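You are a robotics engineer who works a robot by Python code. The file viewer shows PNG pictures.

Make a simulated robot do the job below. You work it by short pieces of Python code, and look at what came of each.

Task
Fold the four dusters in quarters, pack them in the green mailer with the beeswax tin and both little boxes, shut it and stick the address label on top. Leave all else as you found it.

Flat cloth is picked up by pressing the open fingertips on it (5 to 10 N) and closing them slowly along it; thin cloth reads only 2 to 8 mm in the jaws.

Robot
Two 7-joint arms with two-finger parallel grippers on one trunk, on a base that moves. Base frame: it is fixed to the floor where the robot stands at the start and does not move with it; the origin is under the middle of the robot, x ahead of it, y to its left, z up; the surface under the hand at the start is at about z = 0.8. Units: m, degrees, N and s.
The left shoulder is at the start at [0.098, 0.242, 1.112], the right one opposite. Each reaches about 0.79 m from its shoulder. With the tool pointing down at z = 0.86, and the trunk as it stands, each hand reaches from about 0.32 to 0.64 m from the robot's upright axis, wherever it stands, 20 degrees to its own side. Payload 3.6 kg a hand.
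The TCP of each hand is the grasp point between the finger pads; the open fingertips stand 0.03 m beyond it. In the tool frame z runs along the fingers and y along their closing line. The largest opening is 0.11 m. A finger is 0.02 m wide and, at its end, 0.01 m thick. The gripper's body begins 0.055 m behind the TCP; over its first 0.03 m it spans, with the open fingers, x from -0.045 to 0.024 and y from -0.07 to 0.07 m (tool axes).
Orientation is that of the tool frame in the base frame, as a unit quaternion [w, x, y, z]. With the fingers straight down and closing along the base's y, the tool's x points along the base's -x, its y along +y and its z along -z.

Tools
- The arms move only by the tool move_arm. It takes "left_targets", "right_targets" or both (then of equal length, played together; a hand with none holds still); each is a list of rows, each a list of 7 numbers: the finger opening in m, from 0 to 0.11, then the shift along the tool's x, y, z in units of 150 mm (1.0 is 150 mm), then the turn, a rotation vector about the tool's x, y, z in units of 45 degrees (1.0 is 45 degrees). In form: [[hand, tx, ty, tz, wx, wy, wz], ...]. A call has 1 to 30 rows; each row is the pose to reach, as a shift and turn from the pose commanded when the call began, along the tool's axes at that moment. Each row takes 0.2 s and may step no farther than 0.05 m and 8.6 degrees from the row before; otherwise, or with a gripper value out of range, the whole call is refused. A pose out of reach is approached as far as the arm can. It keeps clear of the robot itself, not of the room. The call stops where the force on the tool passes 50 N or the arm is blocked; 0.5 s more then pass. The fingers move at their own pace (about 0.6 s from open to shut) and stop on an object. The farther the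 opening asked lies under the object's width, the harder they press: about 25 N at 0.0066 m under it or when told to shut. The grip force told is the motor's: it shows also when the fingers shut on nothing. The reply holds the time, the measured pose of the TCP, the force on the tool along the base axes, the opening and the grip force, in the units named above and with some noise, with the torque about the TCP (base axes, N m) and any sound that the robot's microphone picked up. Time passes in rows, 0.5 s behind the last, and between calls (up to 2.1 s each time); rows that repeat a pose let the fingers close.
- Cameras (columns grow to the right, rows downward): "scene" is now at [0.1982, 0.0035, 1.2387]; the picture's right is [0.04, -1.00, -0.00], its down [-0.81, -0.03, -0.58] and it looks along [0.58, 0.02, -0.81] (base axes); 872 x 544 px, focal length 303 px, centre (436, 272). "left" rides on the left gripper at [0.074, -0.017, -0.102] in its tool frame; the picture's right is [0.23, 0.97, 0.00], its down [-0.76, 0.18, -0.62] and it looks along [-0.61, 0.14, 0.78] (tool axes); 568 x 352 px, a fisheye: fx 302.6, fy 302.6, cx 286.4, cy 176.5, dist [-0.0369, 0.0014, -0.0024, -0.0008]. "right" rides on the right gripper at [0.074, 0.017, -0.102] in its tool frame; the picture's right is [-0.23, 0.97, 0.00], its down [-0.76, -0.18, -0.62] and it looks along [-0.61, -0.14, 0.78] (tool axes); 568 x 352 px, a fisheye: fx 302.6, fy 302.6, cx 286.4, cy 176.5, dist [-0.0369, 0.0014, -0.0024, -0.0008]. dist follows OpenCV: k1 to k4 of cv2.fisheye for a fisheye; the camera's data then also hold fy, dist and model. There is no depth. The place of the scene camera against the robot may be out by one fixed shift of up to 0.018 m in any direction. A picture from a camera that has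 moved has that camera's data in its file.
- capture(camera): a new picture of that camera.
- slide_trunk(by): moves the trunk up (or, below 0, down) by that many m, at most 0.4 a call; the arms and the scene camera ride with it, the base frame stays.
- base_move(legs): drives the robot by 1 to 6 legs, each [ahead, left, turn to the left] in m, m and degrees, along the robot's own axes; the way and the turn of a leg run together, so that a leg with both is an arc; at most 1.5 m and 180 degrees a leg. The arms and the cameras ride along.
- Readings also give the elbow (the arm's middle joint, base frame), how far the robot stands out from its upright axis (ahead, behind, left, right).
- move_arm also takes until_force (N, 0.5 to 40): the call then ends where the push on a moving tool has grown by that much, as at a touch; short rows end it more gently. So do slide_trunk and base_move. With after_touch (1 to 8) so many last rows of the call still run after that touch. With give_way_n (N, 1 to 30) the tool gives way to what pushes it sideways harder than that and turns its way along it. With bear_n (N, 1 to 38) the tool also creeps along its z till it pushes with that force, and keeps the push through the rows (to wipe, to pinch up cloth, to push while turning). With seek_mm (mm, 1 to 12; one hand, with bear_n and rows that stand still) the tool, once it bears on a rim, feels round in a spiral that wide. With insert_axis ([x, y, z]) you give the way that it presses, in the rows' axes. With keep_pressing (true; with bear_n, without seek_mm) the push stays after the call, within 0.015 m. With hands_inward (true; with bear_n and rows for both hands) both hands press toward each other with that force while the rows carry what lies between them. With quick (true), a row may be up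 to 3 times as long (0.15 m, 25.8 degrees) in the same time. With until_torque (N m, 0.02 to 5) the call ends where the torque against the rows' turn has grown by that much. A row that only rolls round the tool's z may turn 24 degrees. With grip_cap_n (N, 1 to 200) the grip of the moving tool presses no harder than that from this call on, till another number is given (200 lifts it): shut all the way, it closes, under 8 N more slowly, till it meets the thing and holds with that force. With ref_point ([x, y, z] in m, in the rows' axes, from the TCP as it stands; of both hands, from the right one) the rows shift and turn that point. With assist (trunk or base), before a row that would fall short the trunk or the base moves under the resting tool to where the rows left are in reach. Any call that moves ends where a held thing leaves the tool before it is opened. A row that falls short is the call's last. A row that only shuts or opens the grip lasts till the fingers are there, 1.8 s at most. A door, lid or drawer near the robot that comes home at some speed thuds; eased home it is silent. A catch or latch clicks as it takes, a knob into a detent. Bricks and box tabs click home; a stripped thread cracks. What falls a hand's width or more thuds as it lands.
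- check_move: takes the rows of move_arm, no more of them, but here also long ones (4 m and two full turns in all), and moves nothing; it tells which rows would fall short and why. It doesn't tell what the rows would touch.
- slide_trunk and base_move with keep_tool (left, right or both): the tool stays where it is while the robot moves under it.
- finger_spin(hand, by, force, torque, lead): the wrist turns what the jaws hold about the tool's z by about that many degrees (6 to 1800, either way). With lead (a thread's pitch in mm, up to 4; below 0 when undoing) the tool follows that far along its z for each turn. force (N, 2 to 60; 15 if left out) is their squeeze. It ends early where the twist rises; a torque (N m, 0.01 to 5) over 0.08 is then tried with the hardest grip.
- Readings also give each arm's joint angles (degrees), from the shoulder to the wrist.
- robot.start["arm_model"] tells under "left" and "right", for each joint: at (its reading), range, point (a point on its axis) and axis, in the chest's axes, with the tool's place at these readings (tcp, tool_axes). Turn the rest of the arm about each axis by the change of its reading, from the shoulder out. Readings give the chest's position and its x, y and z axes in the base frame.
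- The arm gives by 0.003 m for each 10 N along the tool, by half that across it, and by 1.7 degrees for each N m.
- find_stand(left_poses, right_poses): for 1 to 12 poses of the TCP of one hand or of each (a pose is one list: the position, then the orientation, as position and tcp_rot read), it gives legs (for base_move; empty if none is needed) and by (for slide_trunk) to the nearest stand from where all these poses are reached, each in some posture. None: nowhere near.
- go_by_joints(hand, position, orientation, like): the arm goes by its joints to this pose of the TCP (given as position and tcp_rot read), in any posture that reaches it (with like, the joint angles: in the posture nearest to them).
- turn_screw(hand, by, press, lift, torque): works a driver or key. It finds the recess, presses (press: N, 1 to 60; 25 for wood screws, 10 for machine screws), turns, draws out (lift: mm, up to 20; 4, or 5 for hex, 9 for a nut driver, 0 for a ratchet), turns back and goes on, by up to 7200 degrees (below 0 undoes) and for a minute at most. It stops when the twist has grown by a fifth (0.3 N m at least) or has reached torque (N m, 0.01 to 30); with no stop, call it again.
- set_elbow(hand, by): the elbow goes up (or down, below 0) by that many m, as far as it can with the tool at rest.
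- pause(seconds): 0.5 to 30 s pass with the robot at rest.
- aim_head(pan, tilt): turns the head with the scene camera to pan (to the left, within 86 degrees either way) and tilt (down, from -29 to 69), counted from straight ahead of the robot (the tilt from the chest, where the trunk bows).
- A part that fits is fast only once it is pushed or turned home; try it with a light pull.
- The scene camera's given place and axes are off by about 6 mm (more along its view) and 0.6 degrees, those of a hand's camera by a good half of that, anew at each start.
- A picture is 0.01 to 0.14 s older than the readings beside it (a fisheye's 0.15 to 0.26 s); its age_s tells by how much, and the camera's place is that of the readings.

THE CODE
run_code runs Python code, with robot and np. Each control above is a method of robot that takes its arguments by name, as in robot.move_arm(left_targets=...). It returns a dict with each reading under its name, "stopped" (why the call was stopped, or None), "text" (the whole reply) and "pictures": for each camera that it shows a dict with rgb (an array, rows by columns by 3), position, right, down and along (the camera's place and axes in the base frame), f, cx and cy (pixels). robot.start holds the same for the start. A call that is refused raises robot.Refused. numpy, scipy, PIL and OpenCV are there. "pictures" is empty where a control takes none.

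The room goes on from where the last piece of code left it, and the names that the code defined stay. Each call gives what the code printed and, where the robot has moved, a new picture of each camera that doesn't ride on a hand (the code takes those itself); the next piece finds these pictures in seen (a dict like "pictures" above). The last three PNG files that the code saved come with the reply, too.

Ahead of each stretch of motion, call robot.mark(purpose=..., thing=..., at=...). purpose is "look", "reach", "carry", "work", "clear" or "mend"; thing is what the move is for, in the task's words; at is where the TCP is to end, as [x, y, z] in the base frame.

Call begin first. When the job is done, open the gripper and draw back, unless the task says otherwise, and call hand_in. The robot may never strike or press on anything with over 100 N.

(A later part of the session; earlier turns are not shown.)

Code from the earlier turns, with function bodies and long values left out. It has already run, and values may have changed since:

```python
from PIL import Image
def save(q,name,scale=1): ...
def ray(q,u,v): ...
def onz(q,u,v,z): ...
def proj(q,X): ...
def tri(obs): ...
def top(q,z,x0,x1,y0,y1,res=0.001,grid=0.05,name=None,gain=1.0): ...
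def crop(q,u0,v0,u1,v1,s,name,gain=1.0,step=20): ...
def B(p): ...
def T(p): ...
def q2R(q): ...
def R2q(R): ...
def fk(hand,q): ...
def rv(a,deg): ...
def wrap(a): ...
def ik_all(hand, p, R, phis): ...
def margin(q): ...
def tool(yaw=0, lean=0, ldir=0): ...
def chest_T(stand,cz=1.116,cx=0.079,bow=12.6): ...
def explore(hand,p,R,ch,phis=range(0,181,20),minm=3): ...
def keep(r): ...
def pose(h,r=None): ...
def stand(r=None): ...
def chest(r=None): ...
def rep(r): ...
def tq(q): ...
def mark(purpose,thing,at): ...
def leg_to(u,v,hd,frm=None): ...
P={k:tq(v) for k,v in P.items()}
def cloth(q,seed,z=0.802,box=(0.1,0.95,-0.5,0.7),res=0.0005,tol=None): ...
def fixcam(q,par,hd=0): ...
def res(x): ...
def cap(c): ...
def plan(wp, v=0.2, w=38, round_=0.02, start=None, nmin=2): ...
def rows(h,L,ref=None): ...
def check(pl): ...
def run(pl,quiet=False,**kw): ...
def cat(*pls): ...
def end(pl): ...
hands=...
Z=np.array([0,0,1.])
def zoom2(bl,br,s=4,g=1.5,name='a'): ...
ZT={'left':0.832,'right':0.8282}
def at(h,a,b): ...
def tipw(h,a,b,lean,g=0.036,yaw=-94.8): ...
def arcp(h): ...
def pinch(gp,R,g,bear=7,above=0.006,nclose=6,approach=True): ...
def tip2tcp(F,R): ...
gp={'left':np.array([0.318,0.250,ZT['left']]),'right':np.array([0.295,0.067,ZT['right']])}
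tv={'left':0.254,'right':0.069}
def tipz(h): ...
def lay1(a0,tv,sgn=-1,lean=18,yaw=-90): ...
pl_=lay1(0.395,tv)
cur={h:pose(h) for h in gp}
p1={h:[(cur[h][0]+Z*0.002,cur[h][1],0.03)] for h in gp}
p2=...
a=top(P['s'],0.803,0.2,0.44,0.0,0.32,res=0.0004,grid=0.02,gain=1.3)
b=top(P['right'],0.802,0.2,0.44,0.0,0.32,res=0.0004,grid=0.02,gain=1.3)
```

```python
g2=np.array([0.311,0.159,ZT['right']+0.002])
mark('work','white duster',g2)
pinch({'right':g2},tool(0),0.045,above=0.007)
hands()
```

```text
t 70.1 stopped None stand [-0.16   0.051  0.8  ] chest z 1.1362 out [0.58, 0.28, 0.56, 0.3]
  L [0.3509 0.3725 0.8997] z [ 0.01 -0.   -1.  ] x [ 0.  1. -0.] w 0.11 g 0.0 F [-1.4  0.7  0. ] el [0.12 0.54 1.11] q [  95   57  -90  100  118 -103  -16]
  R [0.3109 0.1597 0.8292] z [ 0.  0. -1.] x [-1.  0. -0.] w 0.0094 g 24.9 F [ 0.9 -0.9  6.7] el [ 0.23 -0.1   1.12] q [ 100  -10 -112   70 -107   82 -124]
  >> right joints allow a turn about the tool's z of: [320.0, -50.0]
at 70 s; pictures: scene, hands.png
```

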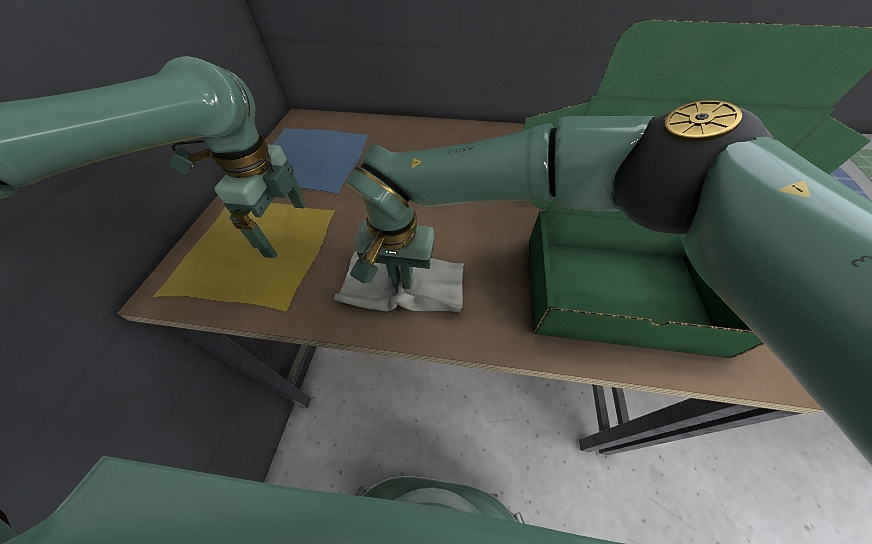

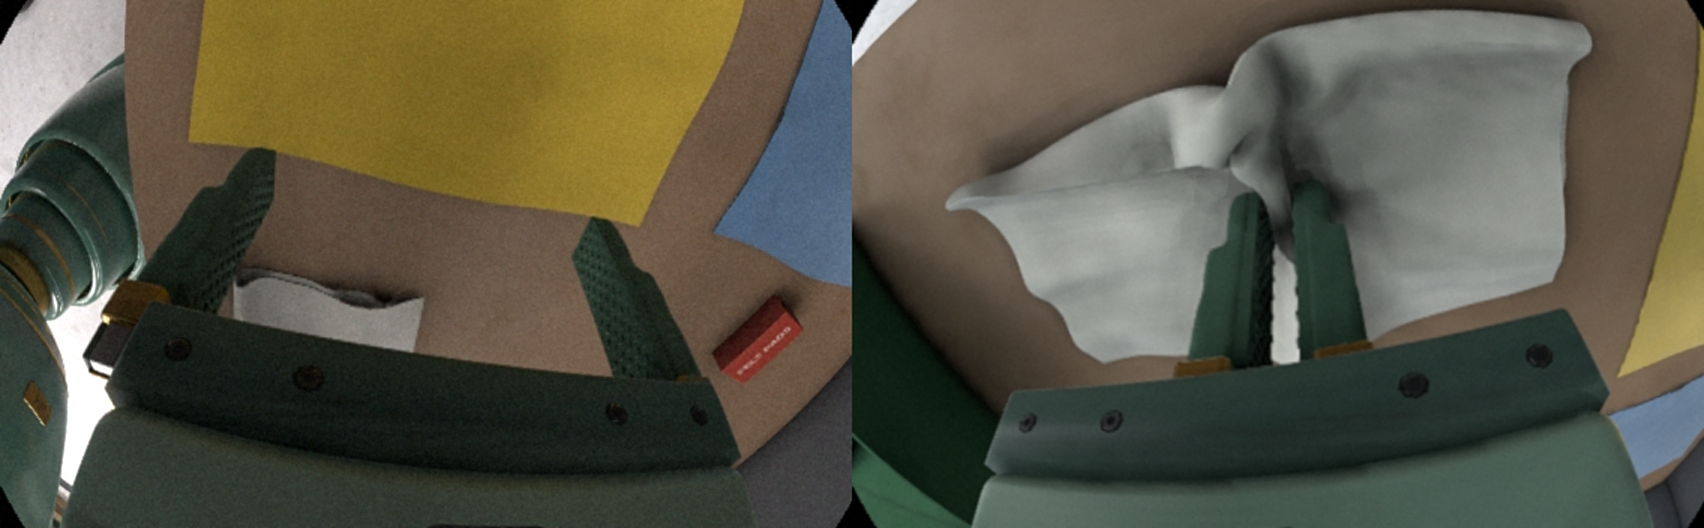

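```python
pl_=plan({'right':[(g2+Z*0.07,None,0),((0.33,0.11,g2[2]+0.16),None,0)]},v=0.12,round_=0.02)
mark('carry','white duster',(0.33,0.11,0.99))
run(pl_); hands(); P['s']=cap('scene')
crop(P['s'],340,150,520,310,6,'b',1.4,step=20)
```

```text
t 72.3 stopped None stand [-0.16   0.051  0.8  ] chest z 1.1362 out [0.58, 0.28, 0.56, 0.3]
  L [0.3512 0.3726 0.8995] z [ 0.01 -0.   -1.  ] x [ 0.  1. -0.] w 0.11 g 0.0 F [-1.3  0.9 -0.2] el [0.12 0.54 1.11] q [  95   57  -90  100  118 -103  -16]
  R [0.3306 0.1099 0.9882] z [ 0. -0. -1.] x [-1.  0. -0.] w 0.0091 g 25.0 F [-0.1  0.   0. ] el [ 0.23 -0.16  1.22] q [ 119    0 -105   80  -98   96 -133]
  >> right joints allow a turn about the tool's z of: [330.0, -40.0]
at 73 s; pictures: scene, hands.png, b.png
```

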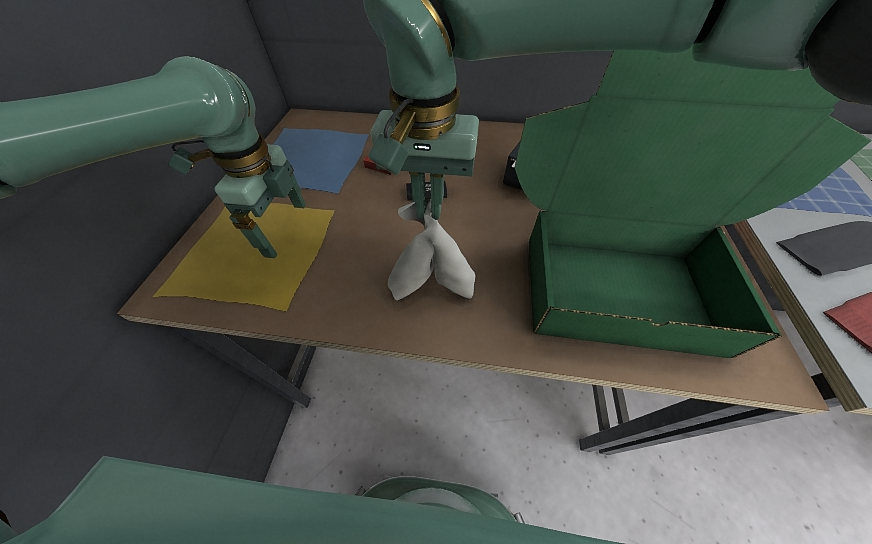

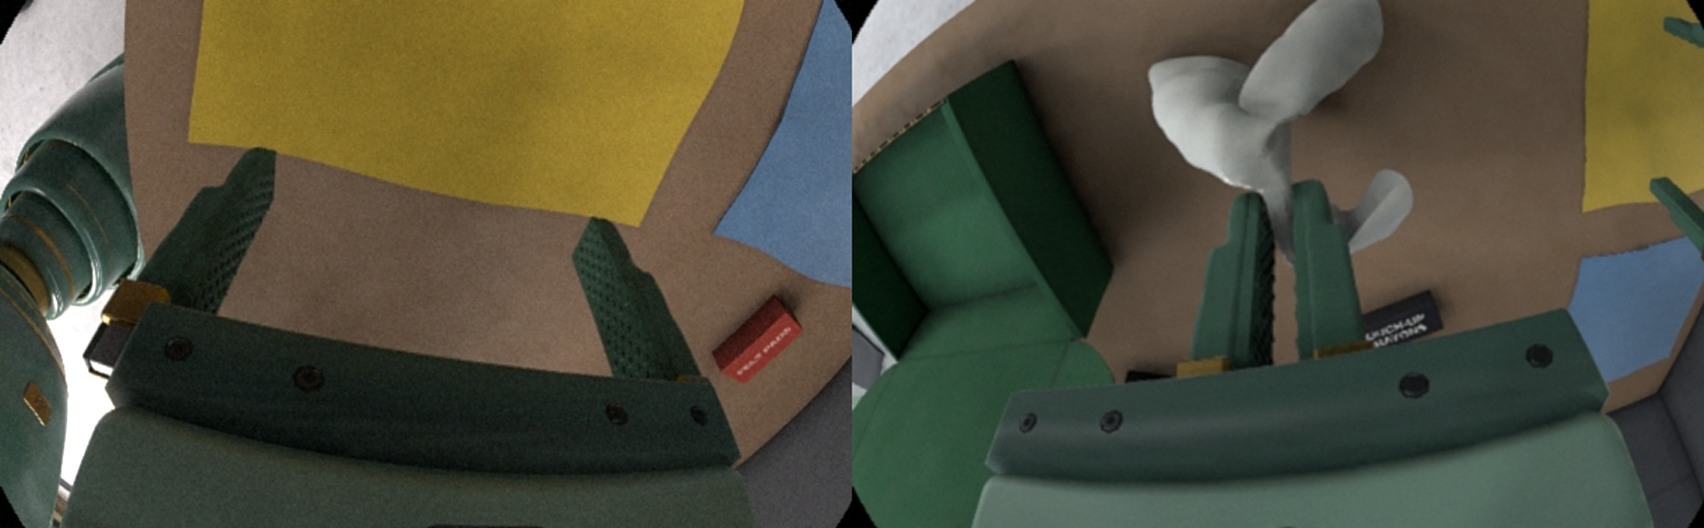

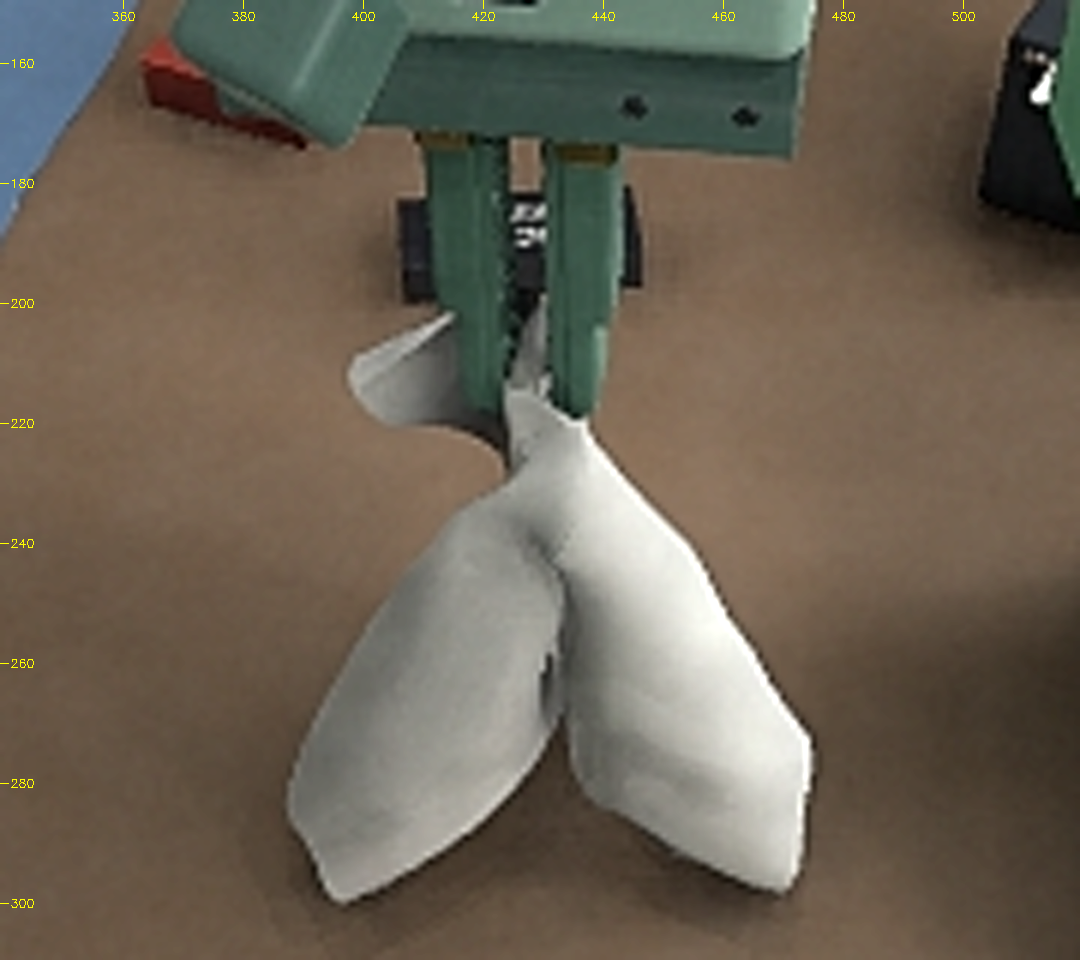

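```python
def epi(qa,ua,va,qb,zs):
    return [(z,np.round(onz(qa,ua,va,z),3),np.round(proj(qb,onz(qa,ua,va,z)),0)) for z in zs]
for uv in [(396,300),(470,297),(474,273),(388,282),(398,211),(431,240)]:
    print(uv)
    for e_ in epi(P['s'],*uv,P['right'],[0.80,0.82,0.84,0.86,0.88,0.9,0.92,0.94]): print('   ',e_)
crop(P['right'],160,0,420,200,5,'a',1.4,step=20)
```

```text
(396, 300)
    (0.8, array([0.275, 0.163, 0.8  ]), array([330.,  -8.]))
    (0.82, array([0.264, 0.159, 0.82 ]), array([325., -18.]))
    (0.84, array([0.253, 0.154, 0.84 ]), array([319., -29.]))
    (0.86, array([0.241, 0.149, 0.86 ]), array([312., -43.]))
    (0.88, array([0.23 , 0.145, 0.88 ]), array([303., -58.]))
    (0.9, array([0.219, 0.14 , 0.9  ]), array([292., -76.]))
    (0.92, array([0.208, 0.135, 0.92 ]), array([279., -96.]))
    (0.94, array([0.196, 0.131, 0.94 ]), array([ 262., -121.]))
(470, 297)
    (0.8, array([0.298, 0.036, 0.8  ]), array([205.,  46.]))
    (0.82, array([0.286, 0.037, 0.82 ]), array([197.,  39.]))
    (0.84, array([0.274, 0.038, 0.84 ]), array([187.,  31.]))
    (0.86, array([0.262, 0.038, 0.86 ]), array([175.,  22.]))
    (0.88, array([0.249, 0.039, 0.88 ]), array([162.,  12.]))
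    (0.9, array([0.237, 0.04 , 0.9  ]), array([146.,  -0.]))
    (0.92, array([0.225, 0.041, 0.92 ]), array([128., -14.]))
    (0.94, array([0.213, 0.042, 0.94 ]), array([106., -29.]))
(474, 273)
    (0.8, array([0.351, 0.032, 0.8  ]), array([219.,  93.]))
    (0.82, array([0.337, 0.033, 0.82 ]), array([211.,  87.]))
    (0.84, array([0.322, 0.034, 0.84 ]), array([201.,  81.]))
    (0.86, array([0.307, 0.035, 0.86 ]), array([191.,  74.]))
    (0.88, array([0.293, 0.036, 0.88 ]), array([178.,  65.]))
    (0.9, array([0.278, 0.037, 0.9  ]), array([162.,  55.]))
    (0.92, array([0.264, 0.038, 0.92 ]), array([144.,  43.]))
    (0.94, array([0.249, 0.039, 0.94 ]), array([122.,  29.]))
(388, 282)
    (0.8, array([0.31 , 0.186, 0.8  ]), array([360.,  22.]))
    (0.82, array([0.298, 0.18 , 0.82 ]), array([356.,  14.]))
    (0.84, array([0.285, 0.175, 0.84 ]), array([352.,   3.]))
    (0.86, array([0.272, 0.169, 0.86 ]), array([347.,  -9.]))
    (0.88, array([0.259, 0.163, 0.88 ]), array([340., -23.]))
    (0.9, array([0.246, 0.158, 0.9  ]), array([332., -41.]))
    (0.92, array([0.234, 0.152, 0.92 ]), array([322., -62.]))
    (0.94, array([0.221, 0.146, 0.94 ]), array([308., -88.]))
(398, 211)
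    (0.8, array([0.496, 0.207, 0.8  ]), array([392., 169.]))
    (0.82, array([0.475, 0.2  , 0.82 ]), array([391., 167.]))
    (0.84, array([0.454, 0.193, 0.84 ]), array([390., 164.]))
    (0.86, array([0.433, 0.187, 0.86 ]), array([389., 160.]))
    (0.88, array([0.412, 0.18 , 0.88 ]), array([387., 156.]))
    (0.9, array([0.391, 0.174, 0.9  ]), array([385., 151.]))
    (0.92, array([0.37 , 0.167, 0.92 ]), array([382., 144.]))
    (0.94, array([0.349, 0.16 , 0.94 ]), array([378., 135.]))
(431, 240)
    (0.8, array([0.422, 0.123, 0.8  ]), array([318., 131.]))
    (0.82, array([0.404, 0.12 , 0.82 ]), array([313., 127.]))
    (0.84, array([0.386, 0.117, 0.84 ]), array([308., 122.]))
    (0.86, array([0.369, 0.114, 0.86 ]), array([302., 116.]))
    (0.88, array([0.351, 0.111, 0.88 ]), array([295., 108.]))
    (0.9, array([0.333, 0.108, 0.9  ]), array([285.,  99.]))
    (0.92, array([0.316, 0.105, 0.92 ]), array([273.,  88.]))
    (0.94, array([0.298, 0.102, 0.94 ]), array([258.,  73.]))
at 73 s; pictures: a.png
```

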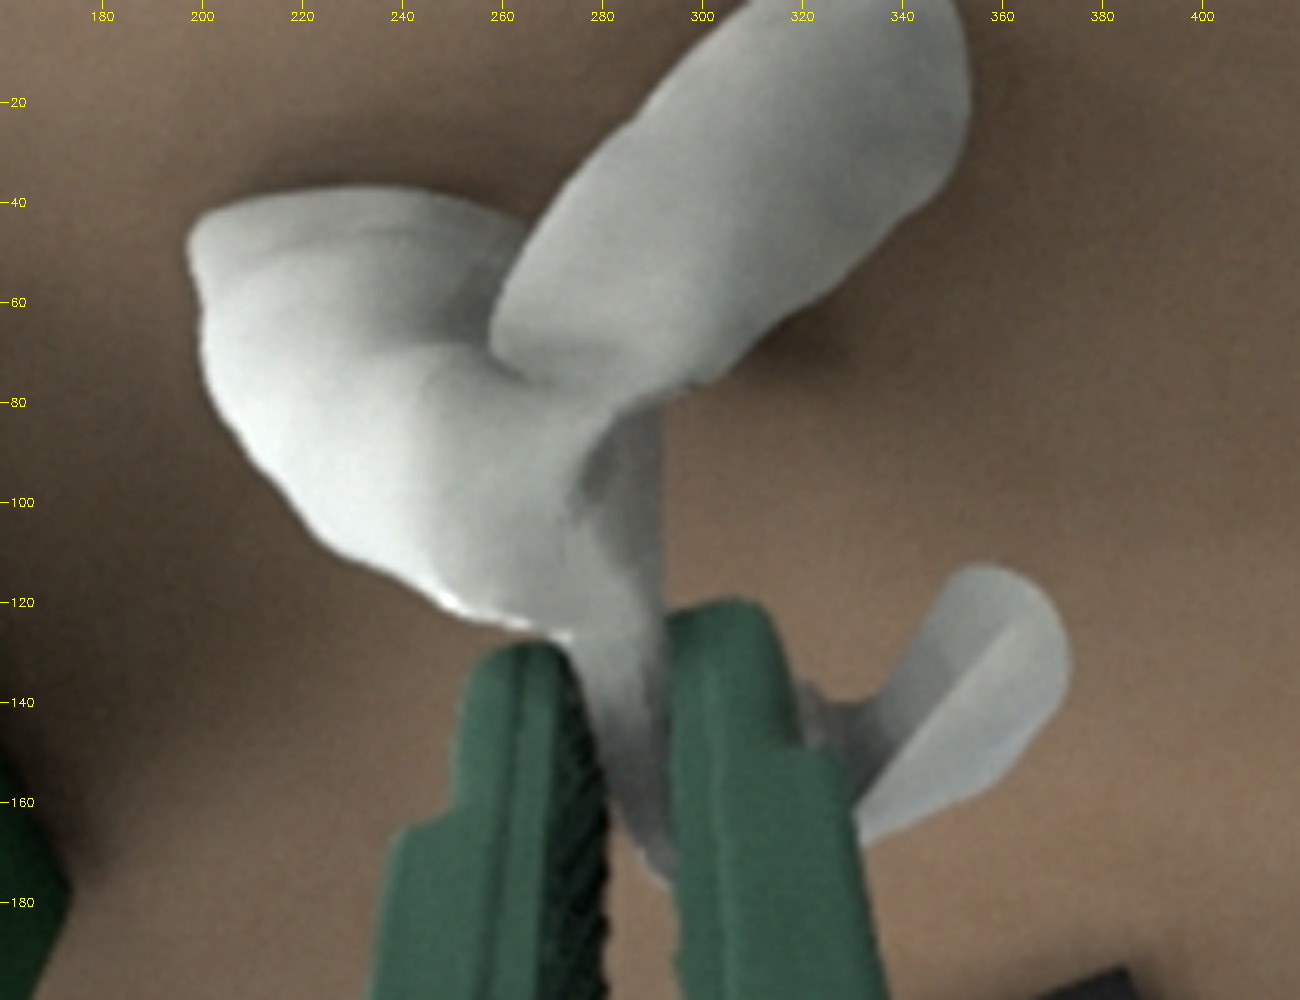

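```python
pl_=plan({'right':[((0.34,0.10,1.085),tool(-20),0)]},v=0.12)
mark('carry','white duster',(0.34,0.10,1.085))
run(pl_); hands(); P['s']=cap('scene')
crop(P['s'],340,110,540,310,5,'b',1.4,step=20)
```

```text
t 74.8 stopped None stand [-0.16   0.051  0.8  ] chest z 1.1362 out [0.58, 0.28, 0.56, 0.3]
  L [0.3511 0.3727 0.8995] z [ 0.01 -0.   -1.  ] x [ 0.  1. -0.] w 0.11 g 0.1 F [-1.6  0.8  0. ] el [0.12 0.54 1.11] q [  95   57  -90  100  118 -103  -16]
  R [0.3393 0.1005 1.0847] z [ 0.  0. -1.] x [-0.94  0.34  0.  ] w 0.0091 g 24.7 F [ 0.3 -0.2 -0.2] el [ 0.21 -0.16  1.27] q [ 129    1 -102   73  -94  106 -124]
  >> right joints allow a turn about the tool's z of: [300.0, -40.0]
at 76 s; pictures: scene, hands.png, b.png
```

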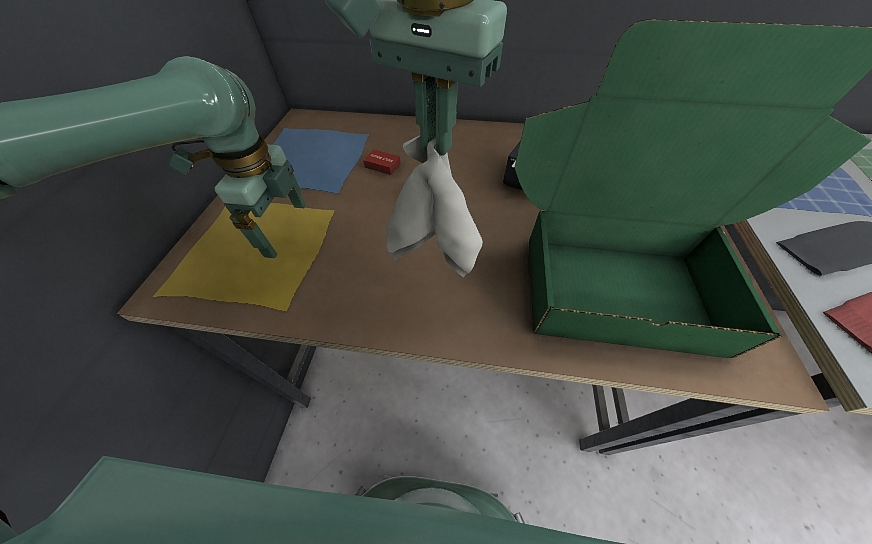

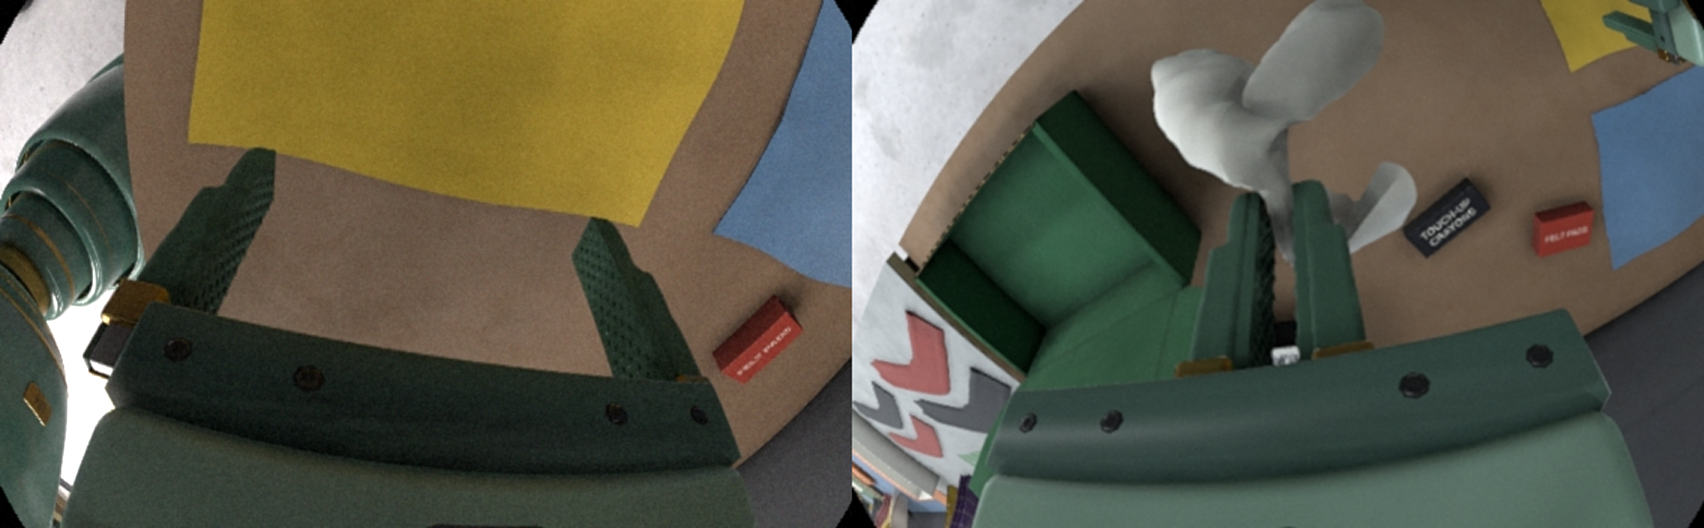

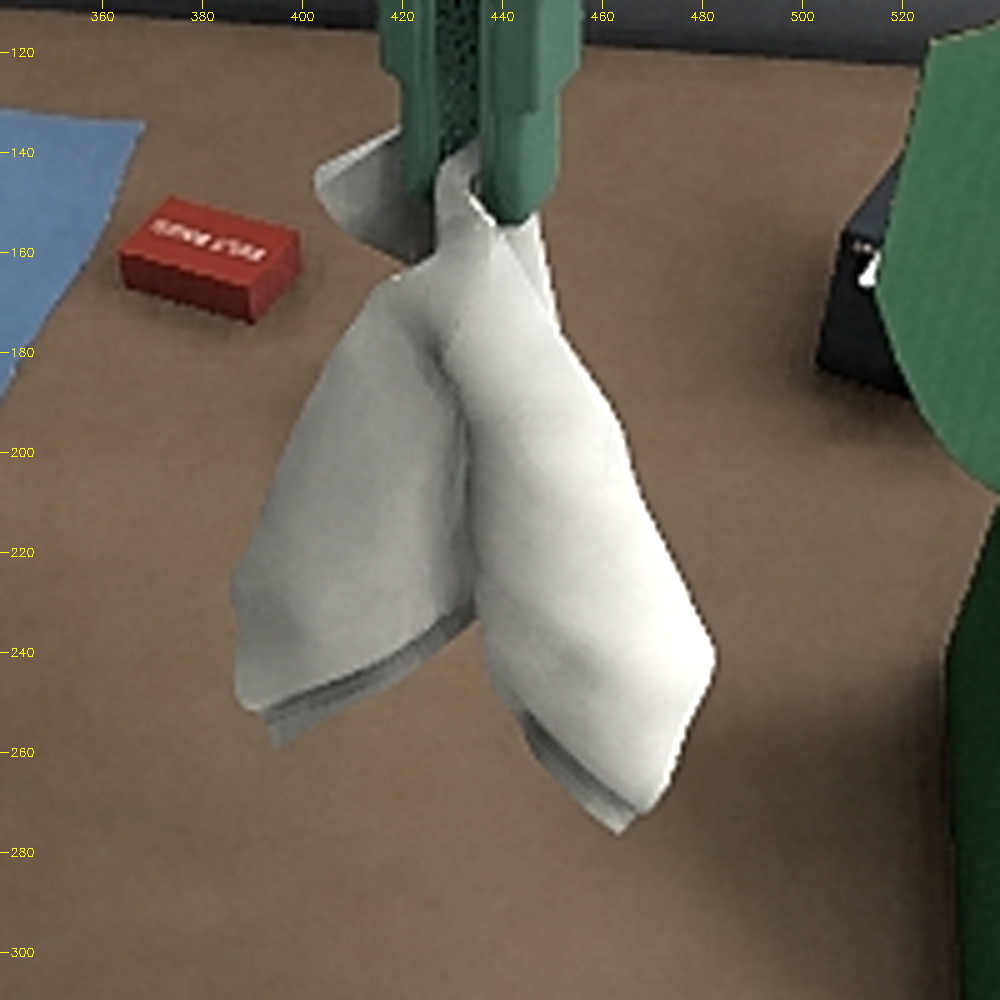

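```python
def intool(q,p,R):
    q=dict(q); q['position']=R.T@(q['position']-p)
    for k in ('right','down','along'): q[k]=R.T@q[k]
    return q
pn,Rn=pose('right')
qo=intool(P['s'],np.array([0.3306,0.1099,0.9882]),tool(0)); qn=intool(P['s'],pn,Rn); qr=intool(P['right'],pn,Rn)
for nm,a,b in [('R lobe end',(470,297),(469,272)),('L lobe end',(396,300),(389,251)),('R shoulder',(474,273),(482,241)),('L shoulder',(388,282),(386,226)),('ear',(398,211),(403,145)),('crotch',(431,240),(427,181))]:
    X,e_=tri([(qo,*a),(qn,*b)]); print(nm,X,e_,'dist from tip',np.linalg.norm(X-[0,0,0.02]).round(3),'world',pn+Rn@X,proj(qr,X).round())
print(proj(P['s'],pn+Rn@[0,0,0.03]))
```

```text
R lobe end [ 0.036  -0.0736  0.1846] [0.0013, 0.0013] dist from tip 0.184 world [0.2806 0.0439 0.8999] [203.  43.]
L lobe end [0.0557 0.0535 0.188 ] [0.0001, 0.0001] dist from tip 0.185 world [0.3053 0.17   0.8969] [329.  -9.]
R shoulder [ 0.0098 -0.0761  0.1446] [0.0013, 0.0013] dist from tip 0.146 world [0.3043 0.0325 0.9399] [199.  81.]
L shoulder [0.0378 0.0671 0.1579] [0.0017, 0.0017] dist from tip 0.158 world [0.3268 0.1767 0.927 ] [354.  11.]
ear [-0.0069  0.0485  0.0405] [0.0029, 0.0029] dist from tip 0.053 world [0.3624 0.1437 1.0443] [376. 124.]
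crotch [ 0.0336 -0.0069  0.0492] [0.0016, 0.0016] dist from tip 0.045 world [0.3054 0.1055 1.0355] [258.  69.]
[436.0227 148.4119]
at 76 s; pictures: none, as the robot has not moved
```

```python
wp=[]
for u_,z_,l in [(0.275,1.005,0),(0.295,0.975,0),(0.345,0.93,6),(0.39,0.87,14),(0.415,0.825,18)]:
    R=tool(-5,l,10); wp.append((tip2tcp((u_,0.155,z_),R),R,0))
pl_=plan({'right':wp},v=0.12,round_=0.01)
pe,Re,_=end(pl_)['right']
p1={'right':[(pe,Re,0.04)]}
p2=plan({'right':[(pe+[-0.01,0,0.05],None,0.04),((0.30,0.02,0.97),tool(-70),0.035)]},start={'right':(pe,Re,0.04)},v=0.18,round_=0.02)
pl_=cat(pl_,p1,p2)
if check(pl_):
    mark('mend','white duster',pe)
    run(pl_); hands(); P['s']=cap('scene')
    crop(P['s'],320,190,500,350,6,'b',1.4,step=20)
```

```text
check: 28 rows every row is in reach
t 82.2 stopped None stand [-0.16   0.051  0.8  ] chest z 1.1374 out [0.58, 0.28, 0.56, 0.37]
  L [0.3511 0.3728 0.8995] z [ 0.01 -0.   -1.  ] x [ 0.  1. -0.] w 0.11 g 0.0 F [-1.5  0.7 -0.2] el [0.12 0.54 1.11] q [  95   57  -90  100  118 -103  -16]
  R [0.3008 0.0193 0.9696] z [-0.  0. -1.] x [-0.34  0.94  0.  ] w 0.0351 g 0.1 F [ 0.4 -0.2  0.1] el [ 0.23 -0.26  1.21] q [ 116   19 -103  102 -106   95  -57]
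  >> right joints allow a turn about the tool's z of: [260.0, -110.0]
at 82 s; pictures: scene, hands.png, b.png
```

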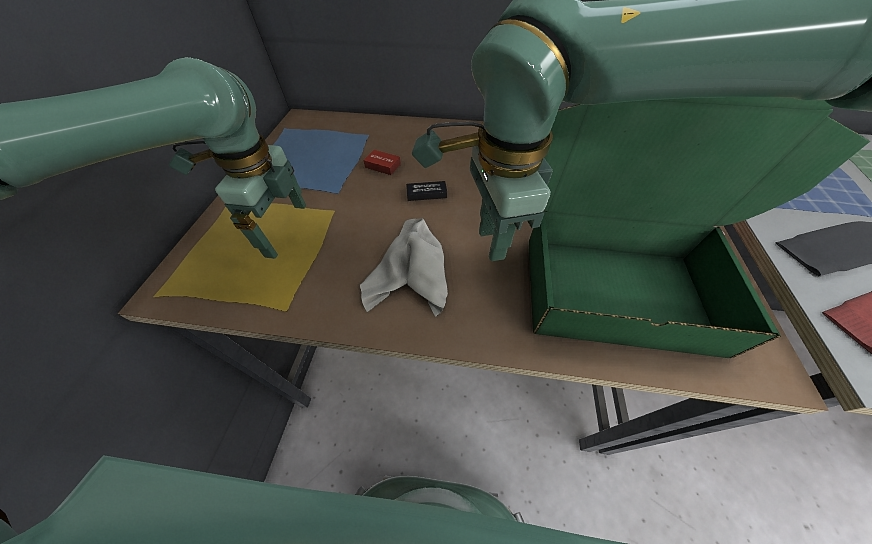

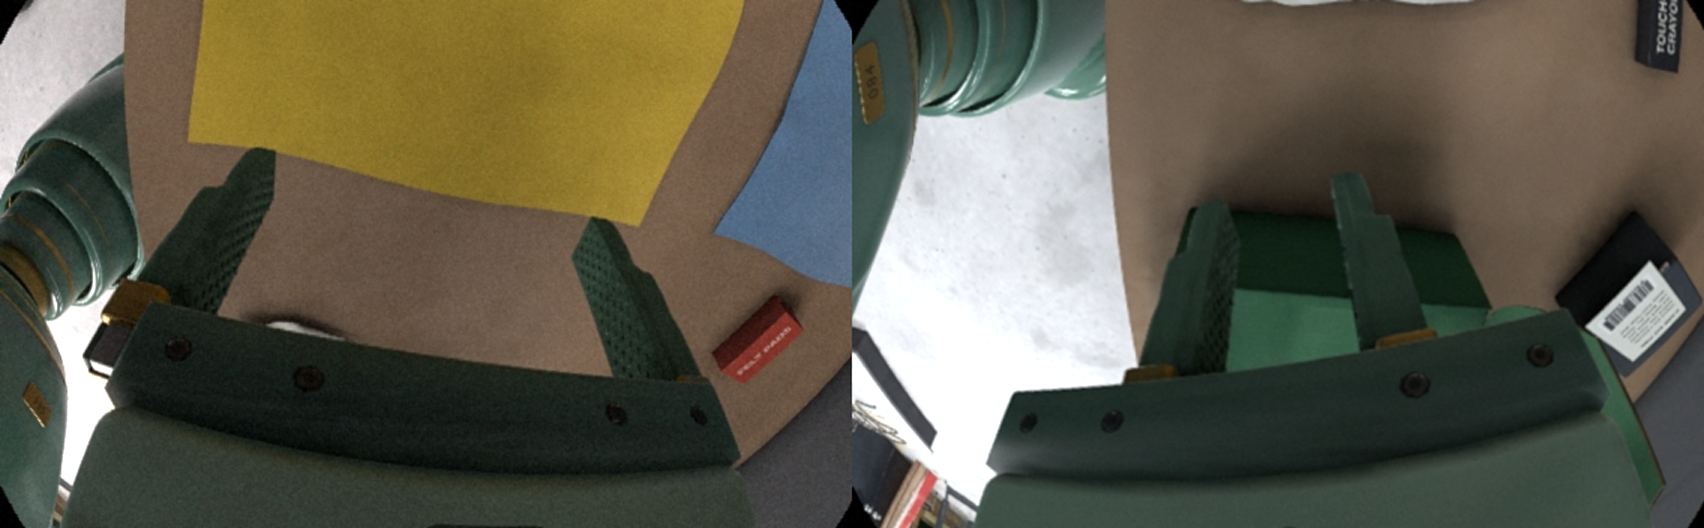

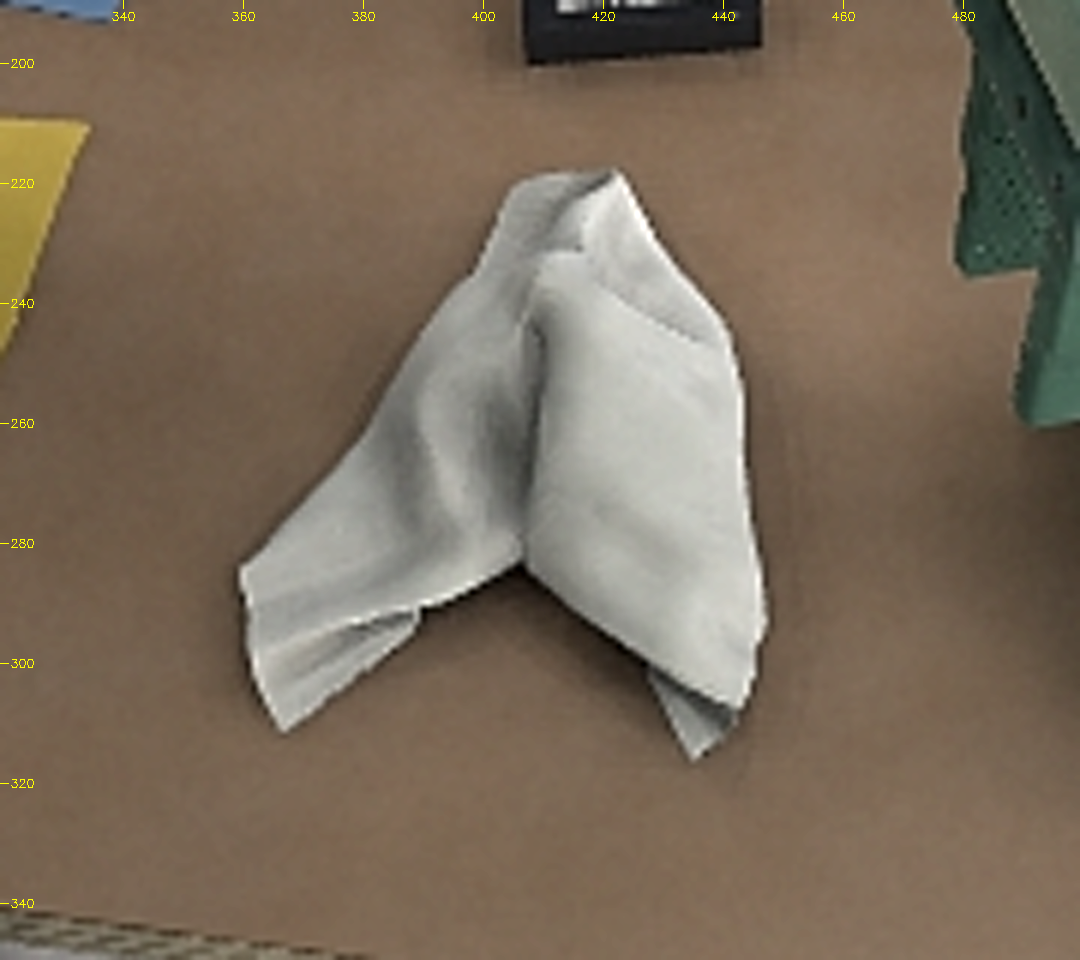

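```python
top(P['s'],0.804,0.2,0.5,0.02,0.32,res=0.0003,grid=0.02,name='a',gain=1.3)
for uv in [(367,311),(390,293),(361,297),(435,316),(427,301),(442,308)]: print(uv,onz(P['s'],*uv,0.804))
pl_=plan({'left':[((0.30,0.29,0.90),tool(-70),0.03),((0.272,0.226,0.875),tool(-52),0.03)]},v=0.15)
mark('mend','white duster',(0.272,0.226,0.875))
run(pl_); hands()
top(P['left'],0.804,0.2,0.4,0.12,0.32,res=0.0003,grid=0.02,name='b',gain=1.4);
```

```text
(367, 311) [0.2454 0.2071 0.804 ]
(390, 293) [0.2857 0.1764 0.804 ]
(361, 297) [0.2709 0.2249 0.804 ]
(435, 316) [0.2514 0.0915 0.804 ]
(427, 301) [0.2783 0.1092 0.804 ]
(442, 308) [0.268  0.0817 0.804 ]
t 84.0 stopped None stand [-0.16   0.051  0.8  ] chest z 1.1377 out [0.52, 0.28, 0.5, 0.37]
  L [0.2718 0.2255 0.875 ] z [-0.    0.01 -1.  ] x [-0.62  0.79  0.01] w 0.0299 g 0.1 F [-0.9  0.4  0. ] el [0.17 0.49 1.12] q [  99   43 -101  118  112  -96   52]
  R [0.3006 0.0193 0.97  ] z [-0.  0. -1.] x [-0.35  0.94  0.  ] w 0.0351 g 0.1 F [ 0.7 -0.   0.3] el [ 0.23 -0.26  1.21] q [ 116   18 -103  102 -106   96  -58]
  >> left joints allow a turn about the tool's z of: [250.0, -140.0]
at 84 s; pictures: scene, a.png, hands.png, b.png
```

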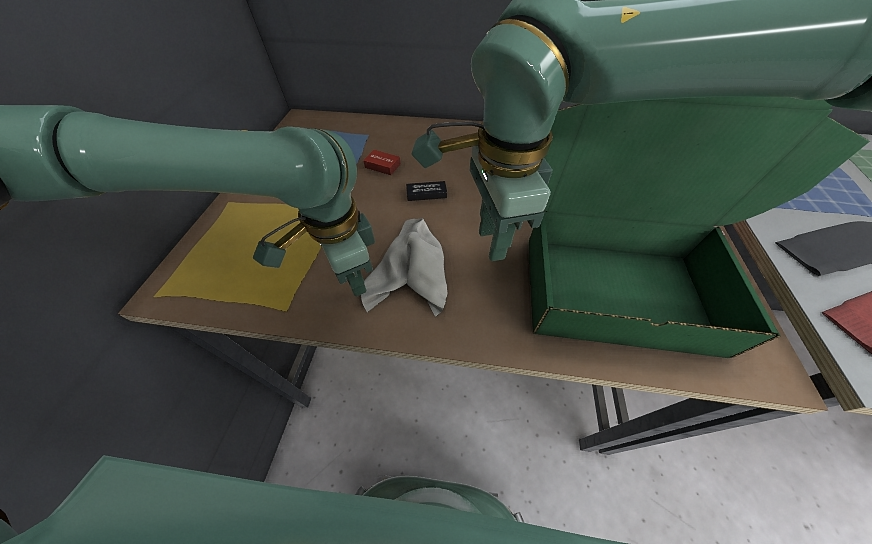

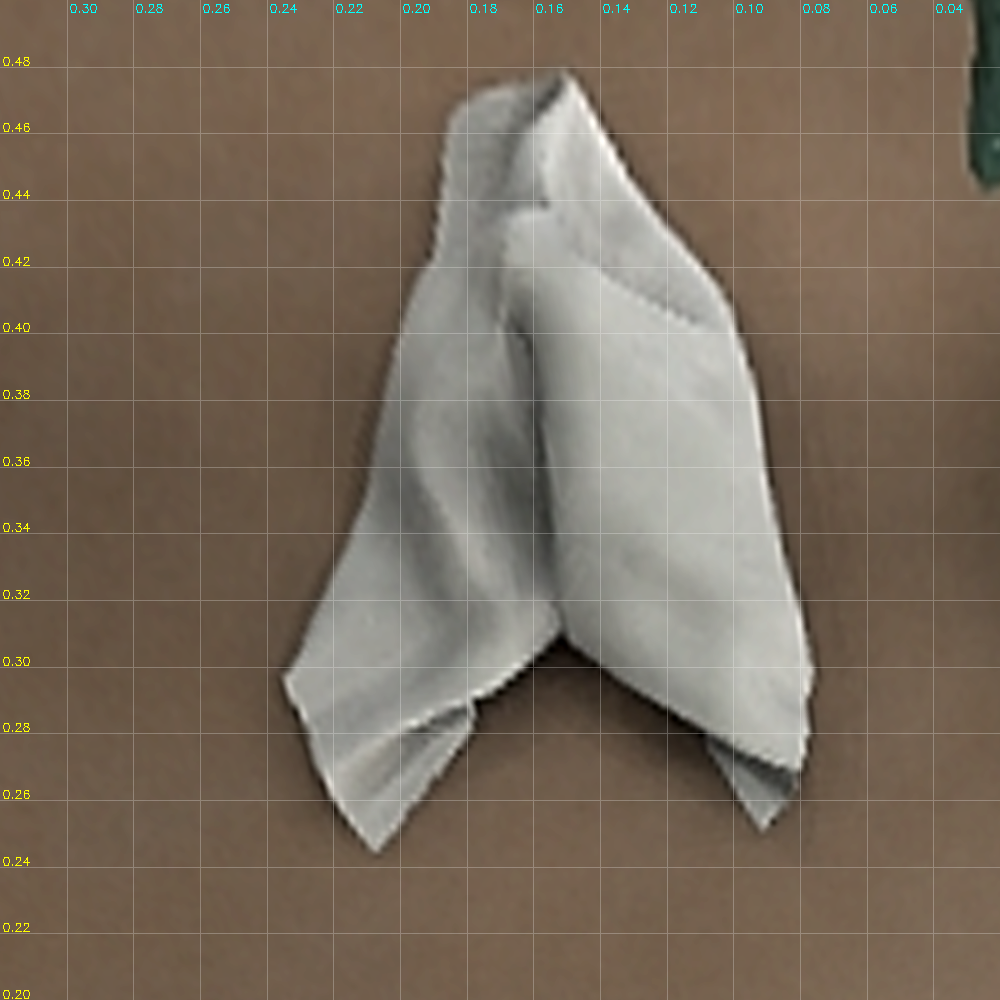

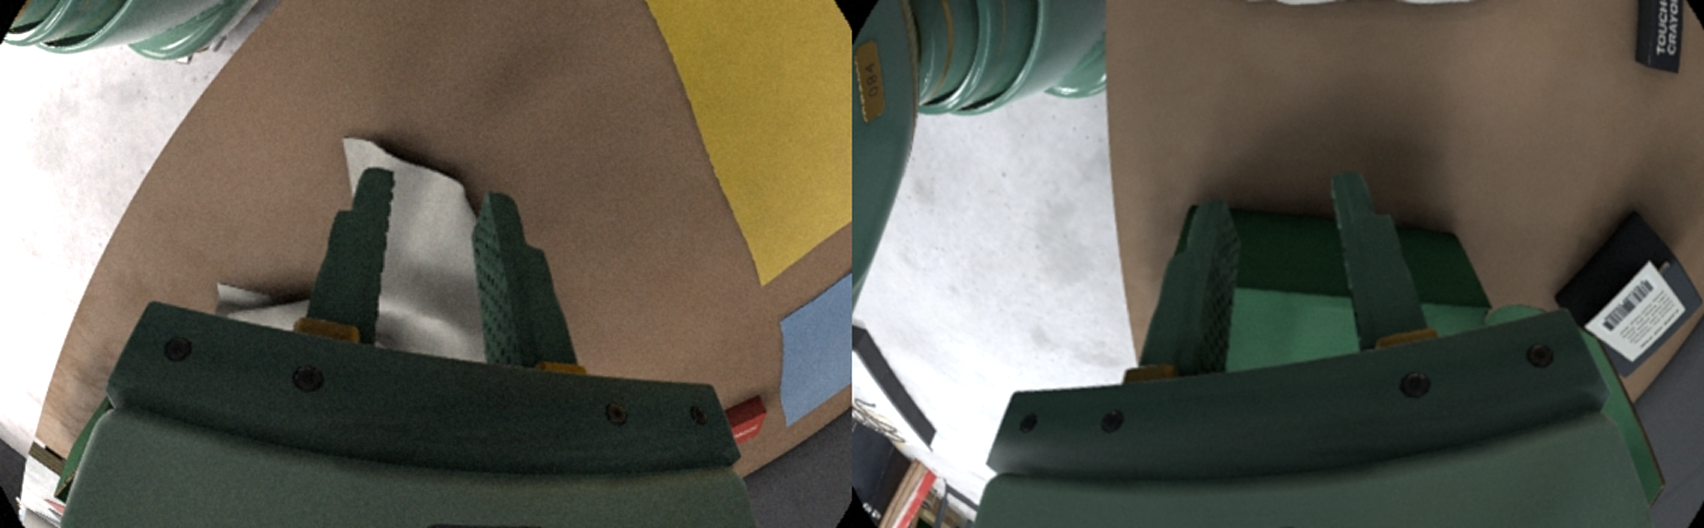

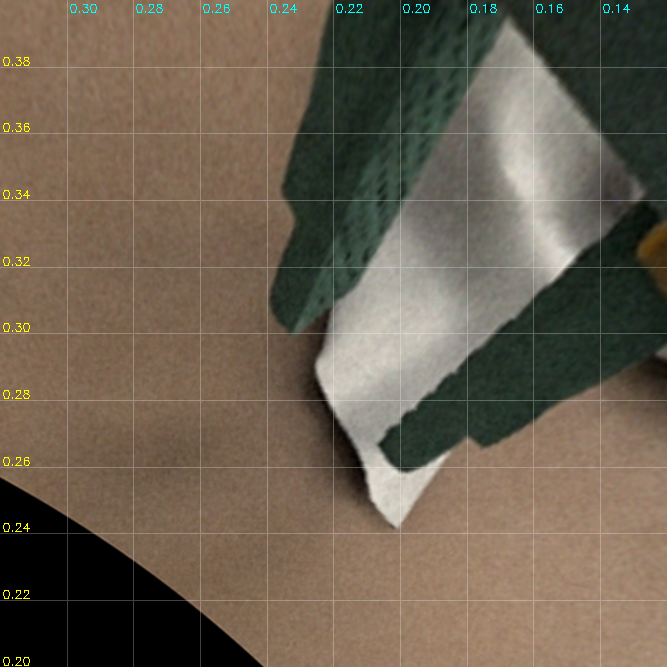

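```python
gl=np.array([0.270,0.206,ZT['left']])
mark('mend','white duster',gl)
r=pinch({'left':gl},tool(-40),0.03,nclose=5)
hands()
```

```text
t 87.6 stopped None stand [-0.16   0.051  0.8  ] chest z 1.1377 out [0.52, 0.28, 0.48, 0.37]
  L [0.2703 0.2048 0.8321] z [ 0.  0. -1.] x [-0.76  0.65  0.  ] w 0.0094 g 22.5 F [-0.7  1.2  6.7] el [0.18 0.47 1.1 ] q [  94   39 -103  115  104  -91   64]
  R [0.3002 0.0192 0.9703] z [-0.  0. -1.] x [-0.35  0.94  0.  ] w 0.0351 g 0.1 F [0.3 0.1 0.2] el [ 0.23 -0.26  1.21] q [ 116   18 -103  102 -106   95  -58]
  >> left joints allow a turn about the tool's z of: [240.0, -110.0]
at 88 s; pictures: scene, hands.png
```

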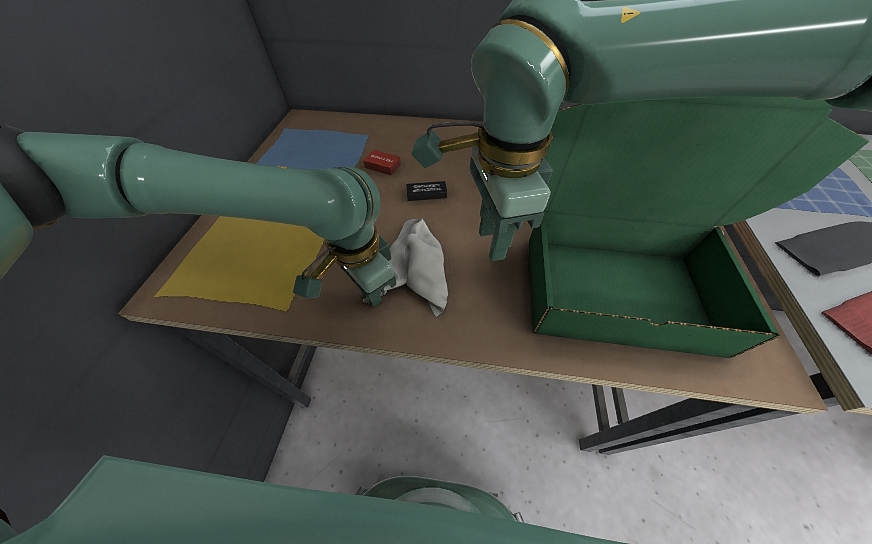

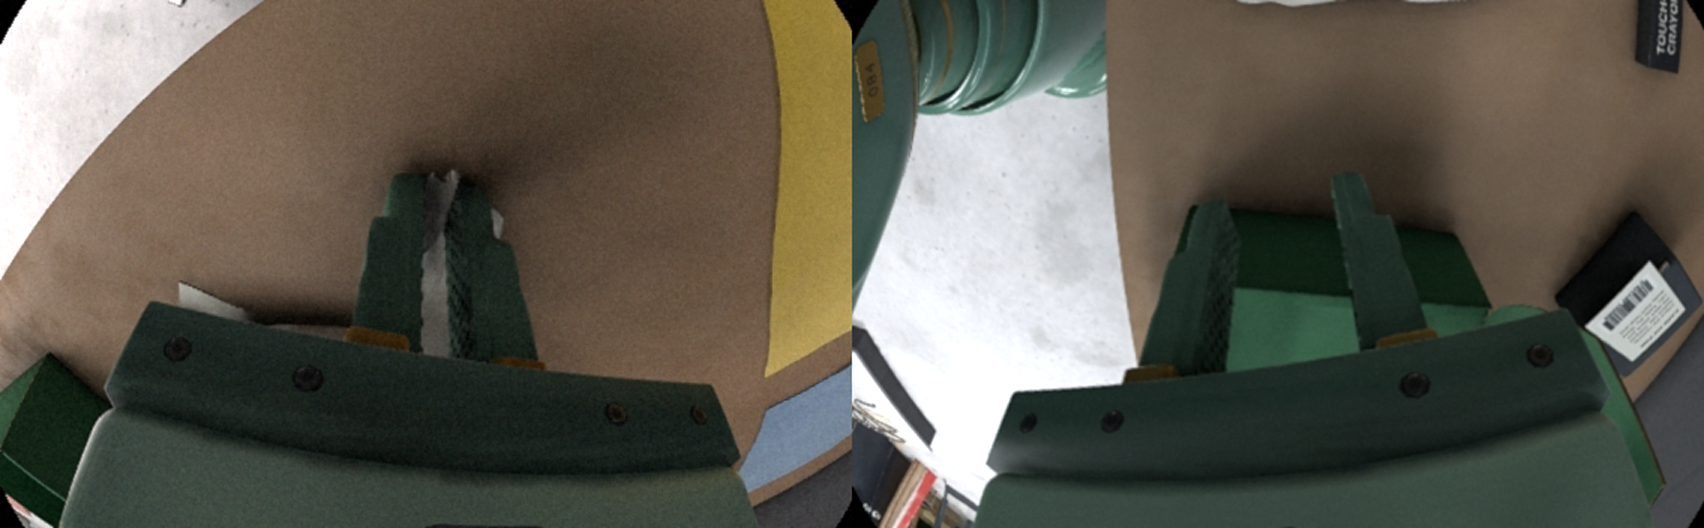

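```python
pl_=plan({'left':[(gl+[0,0.005,0.012],None,0),((0.272,0.28,0.846),tool(-85),0)],'right':[((0.29,0.04,0.95),tool(-85),0.03),((0.272,0.075,0.90),tool(-110),0.03)]},v=0.12,round_=0.005)
mark('mend','white duster',(0.272,0.28,0.846))
run(pl_); hands(); P['s']=cap('scene')
a=top(P['s'],0.804,0.2,0.5,0.02,0.32,res=0.0004,grid=0.02,gain=1.3); b=top(P['right'],0.801,0.2,0.5,0.02,0.32,res=0.0004,grid=0.02,gain=1.3)
Image.fromarray(np.concatenate([a,b],1)).save('a.png')
```

```text
t 90.1 stopped None stand [-0.16   0.051  0.8  ] chest z 1.1369 out [0.5, 0.28, 0.54, 0.32]
  L [0.2718 0.2811 0.8426] z [-0. -0. -1.] x [-0.09  1.   -0.  ] w 0.0031 g 6.4 F [-1.5  0.5  0. ] el [0.13 0.53 1.09] q [ 92  53 -98 118 106 -94   9]
  R [0.2727 0.0756 0.8995] z [-0. -0. -1.] x [ 0.35  0.94 -0.  ] w 0.0299 g 0.1 F [ 0.4 -0.1  0.1] el [ 0.25 -0.21  1.15] q [ 104    9 -101   99 -117   95   -8]
  >> left joints allow a turn about the tool's z of: [180.0, -170.0]
  >> right joints allow a turn about the tool's z of: [200.0, -170.0]
at 90 s; pictures: scene, hands.png, a.png
```

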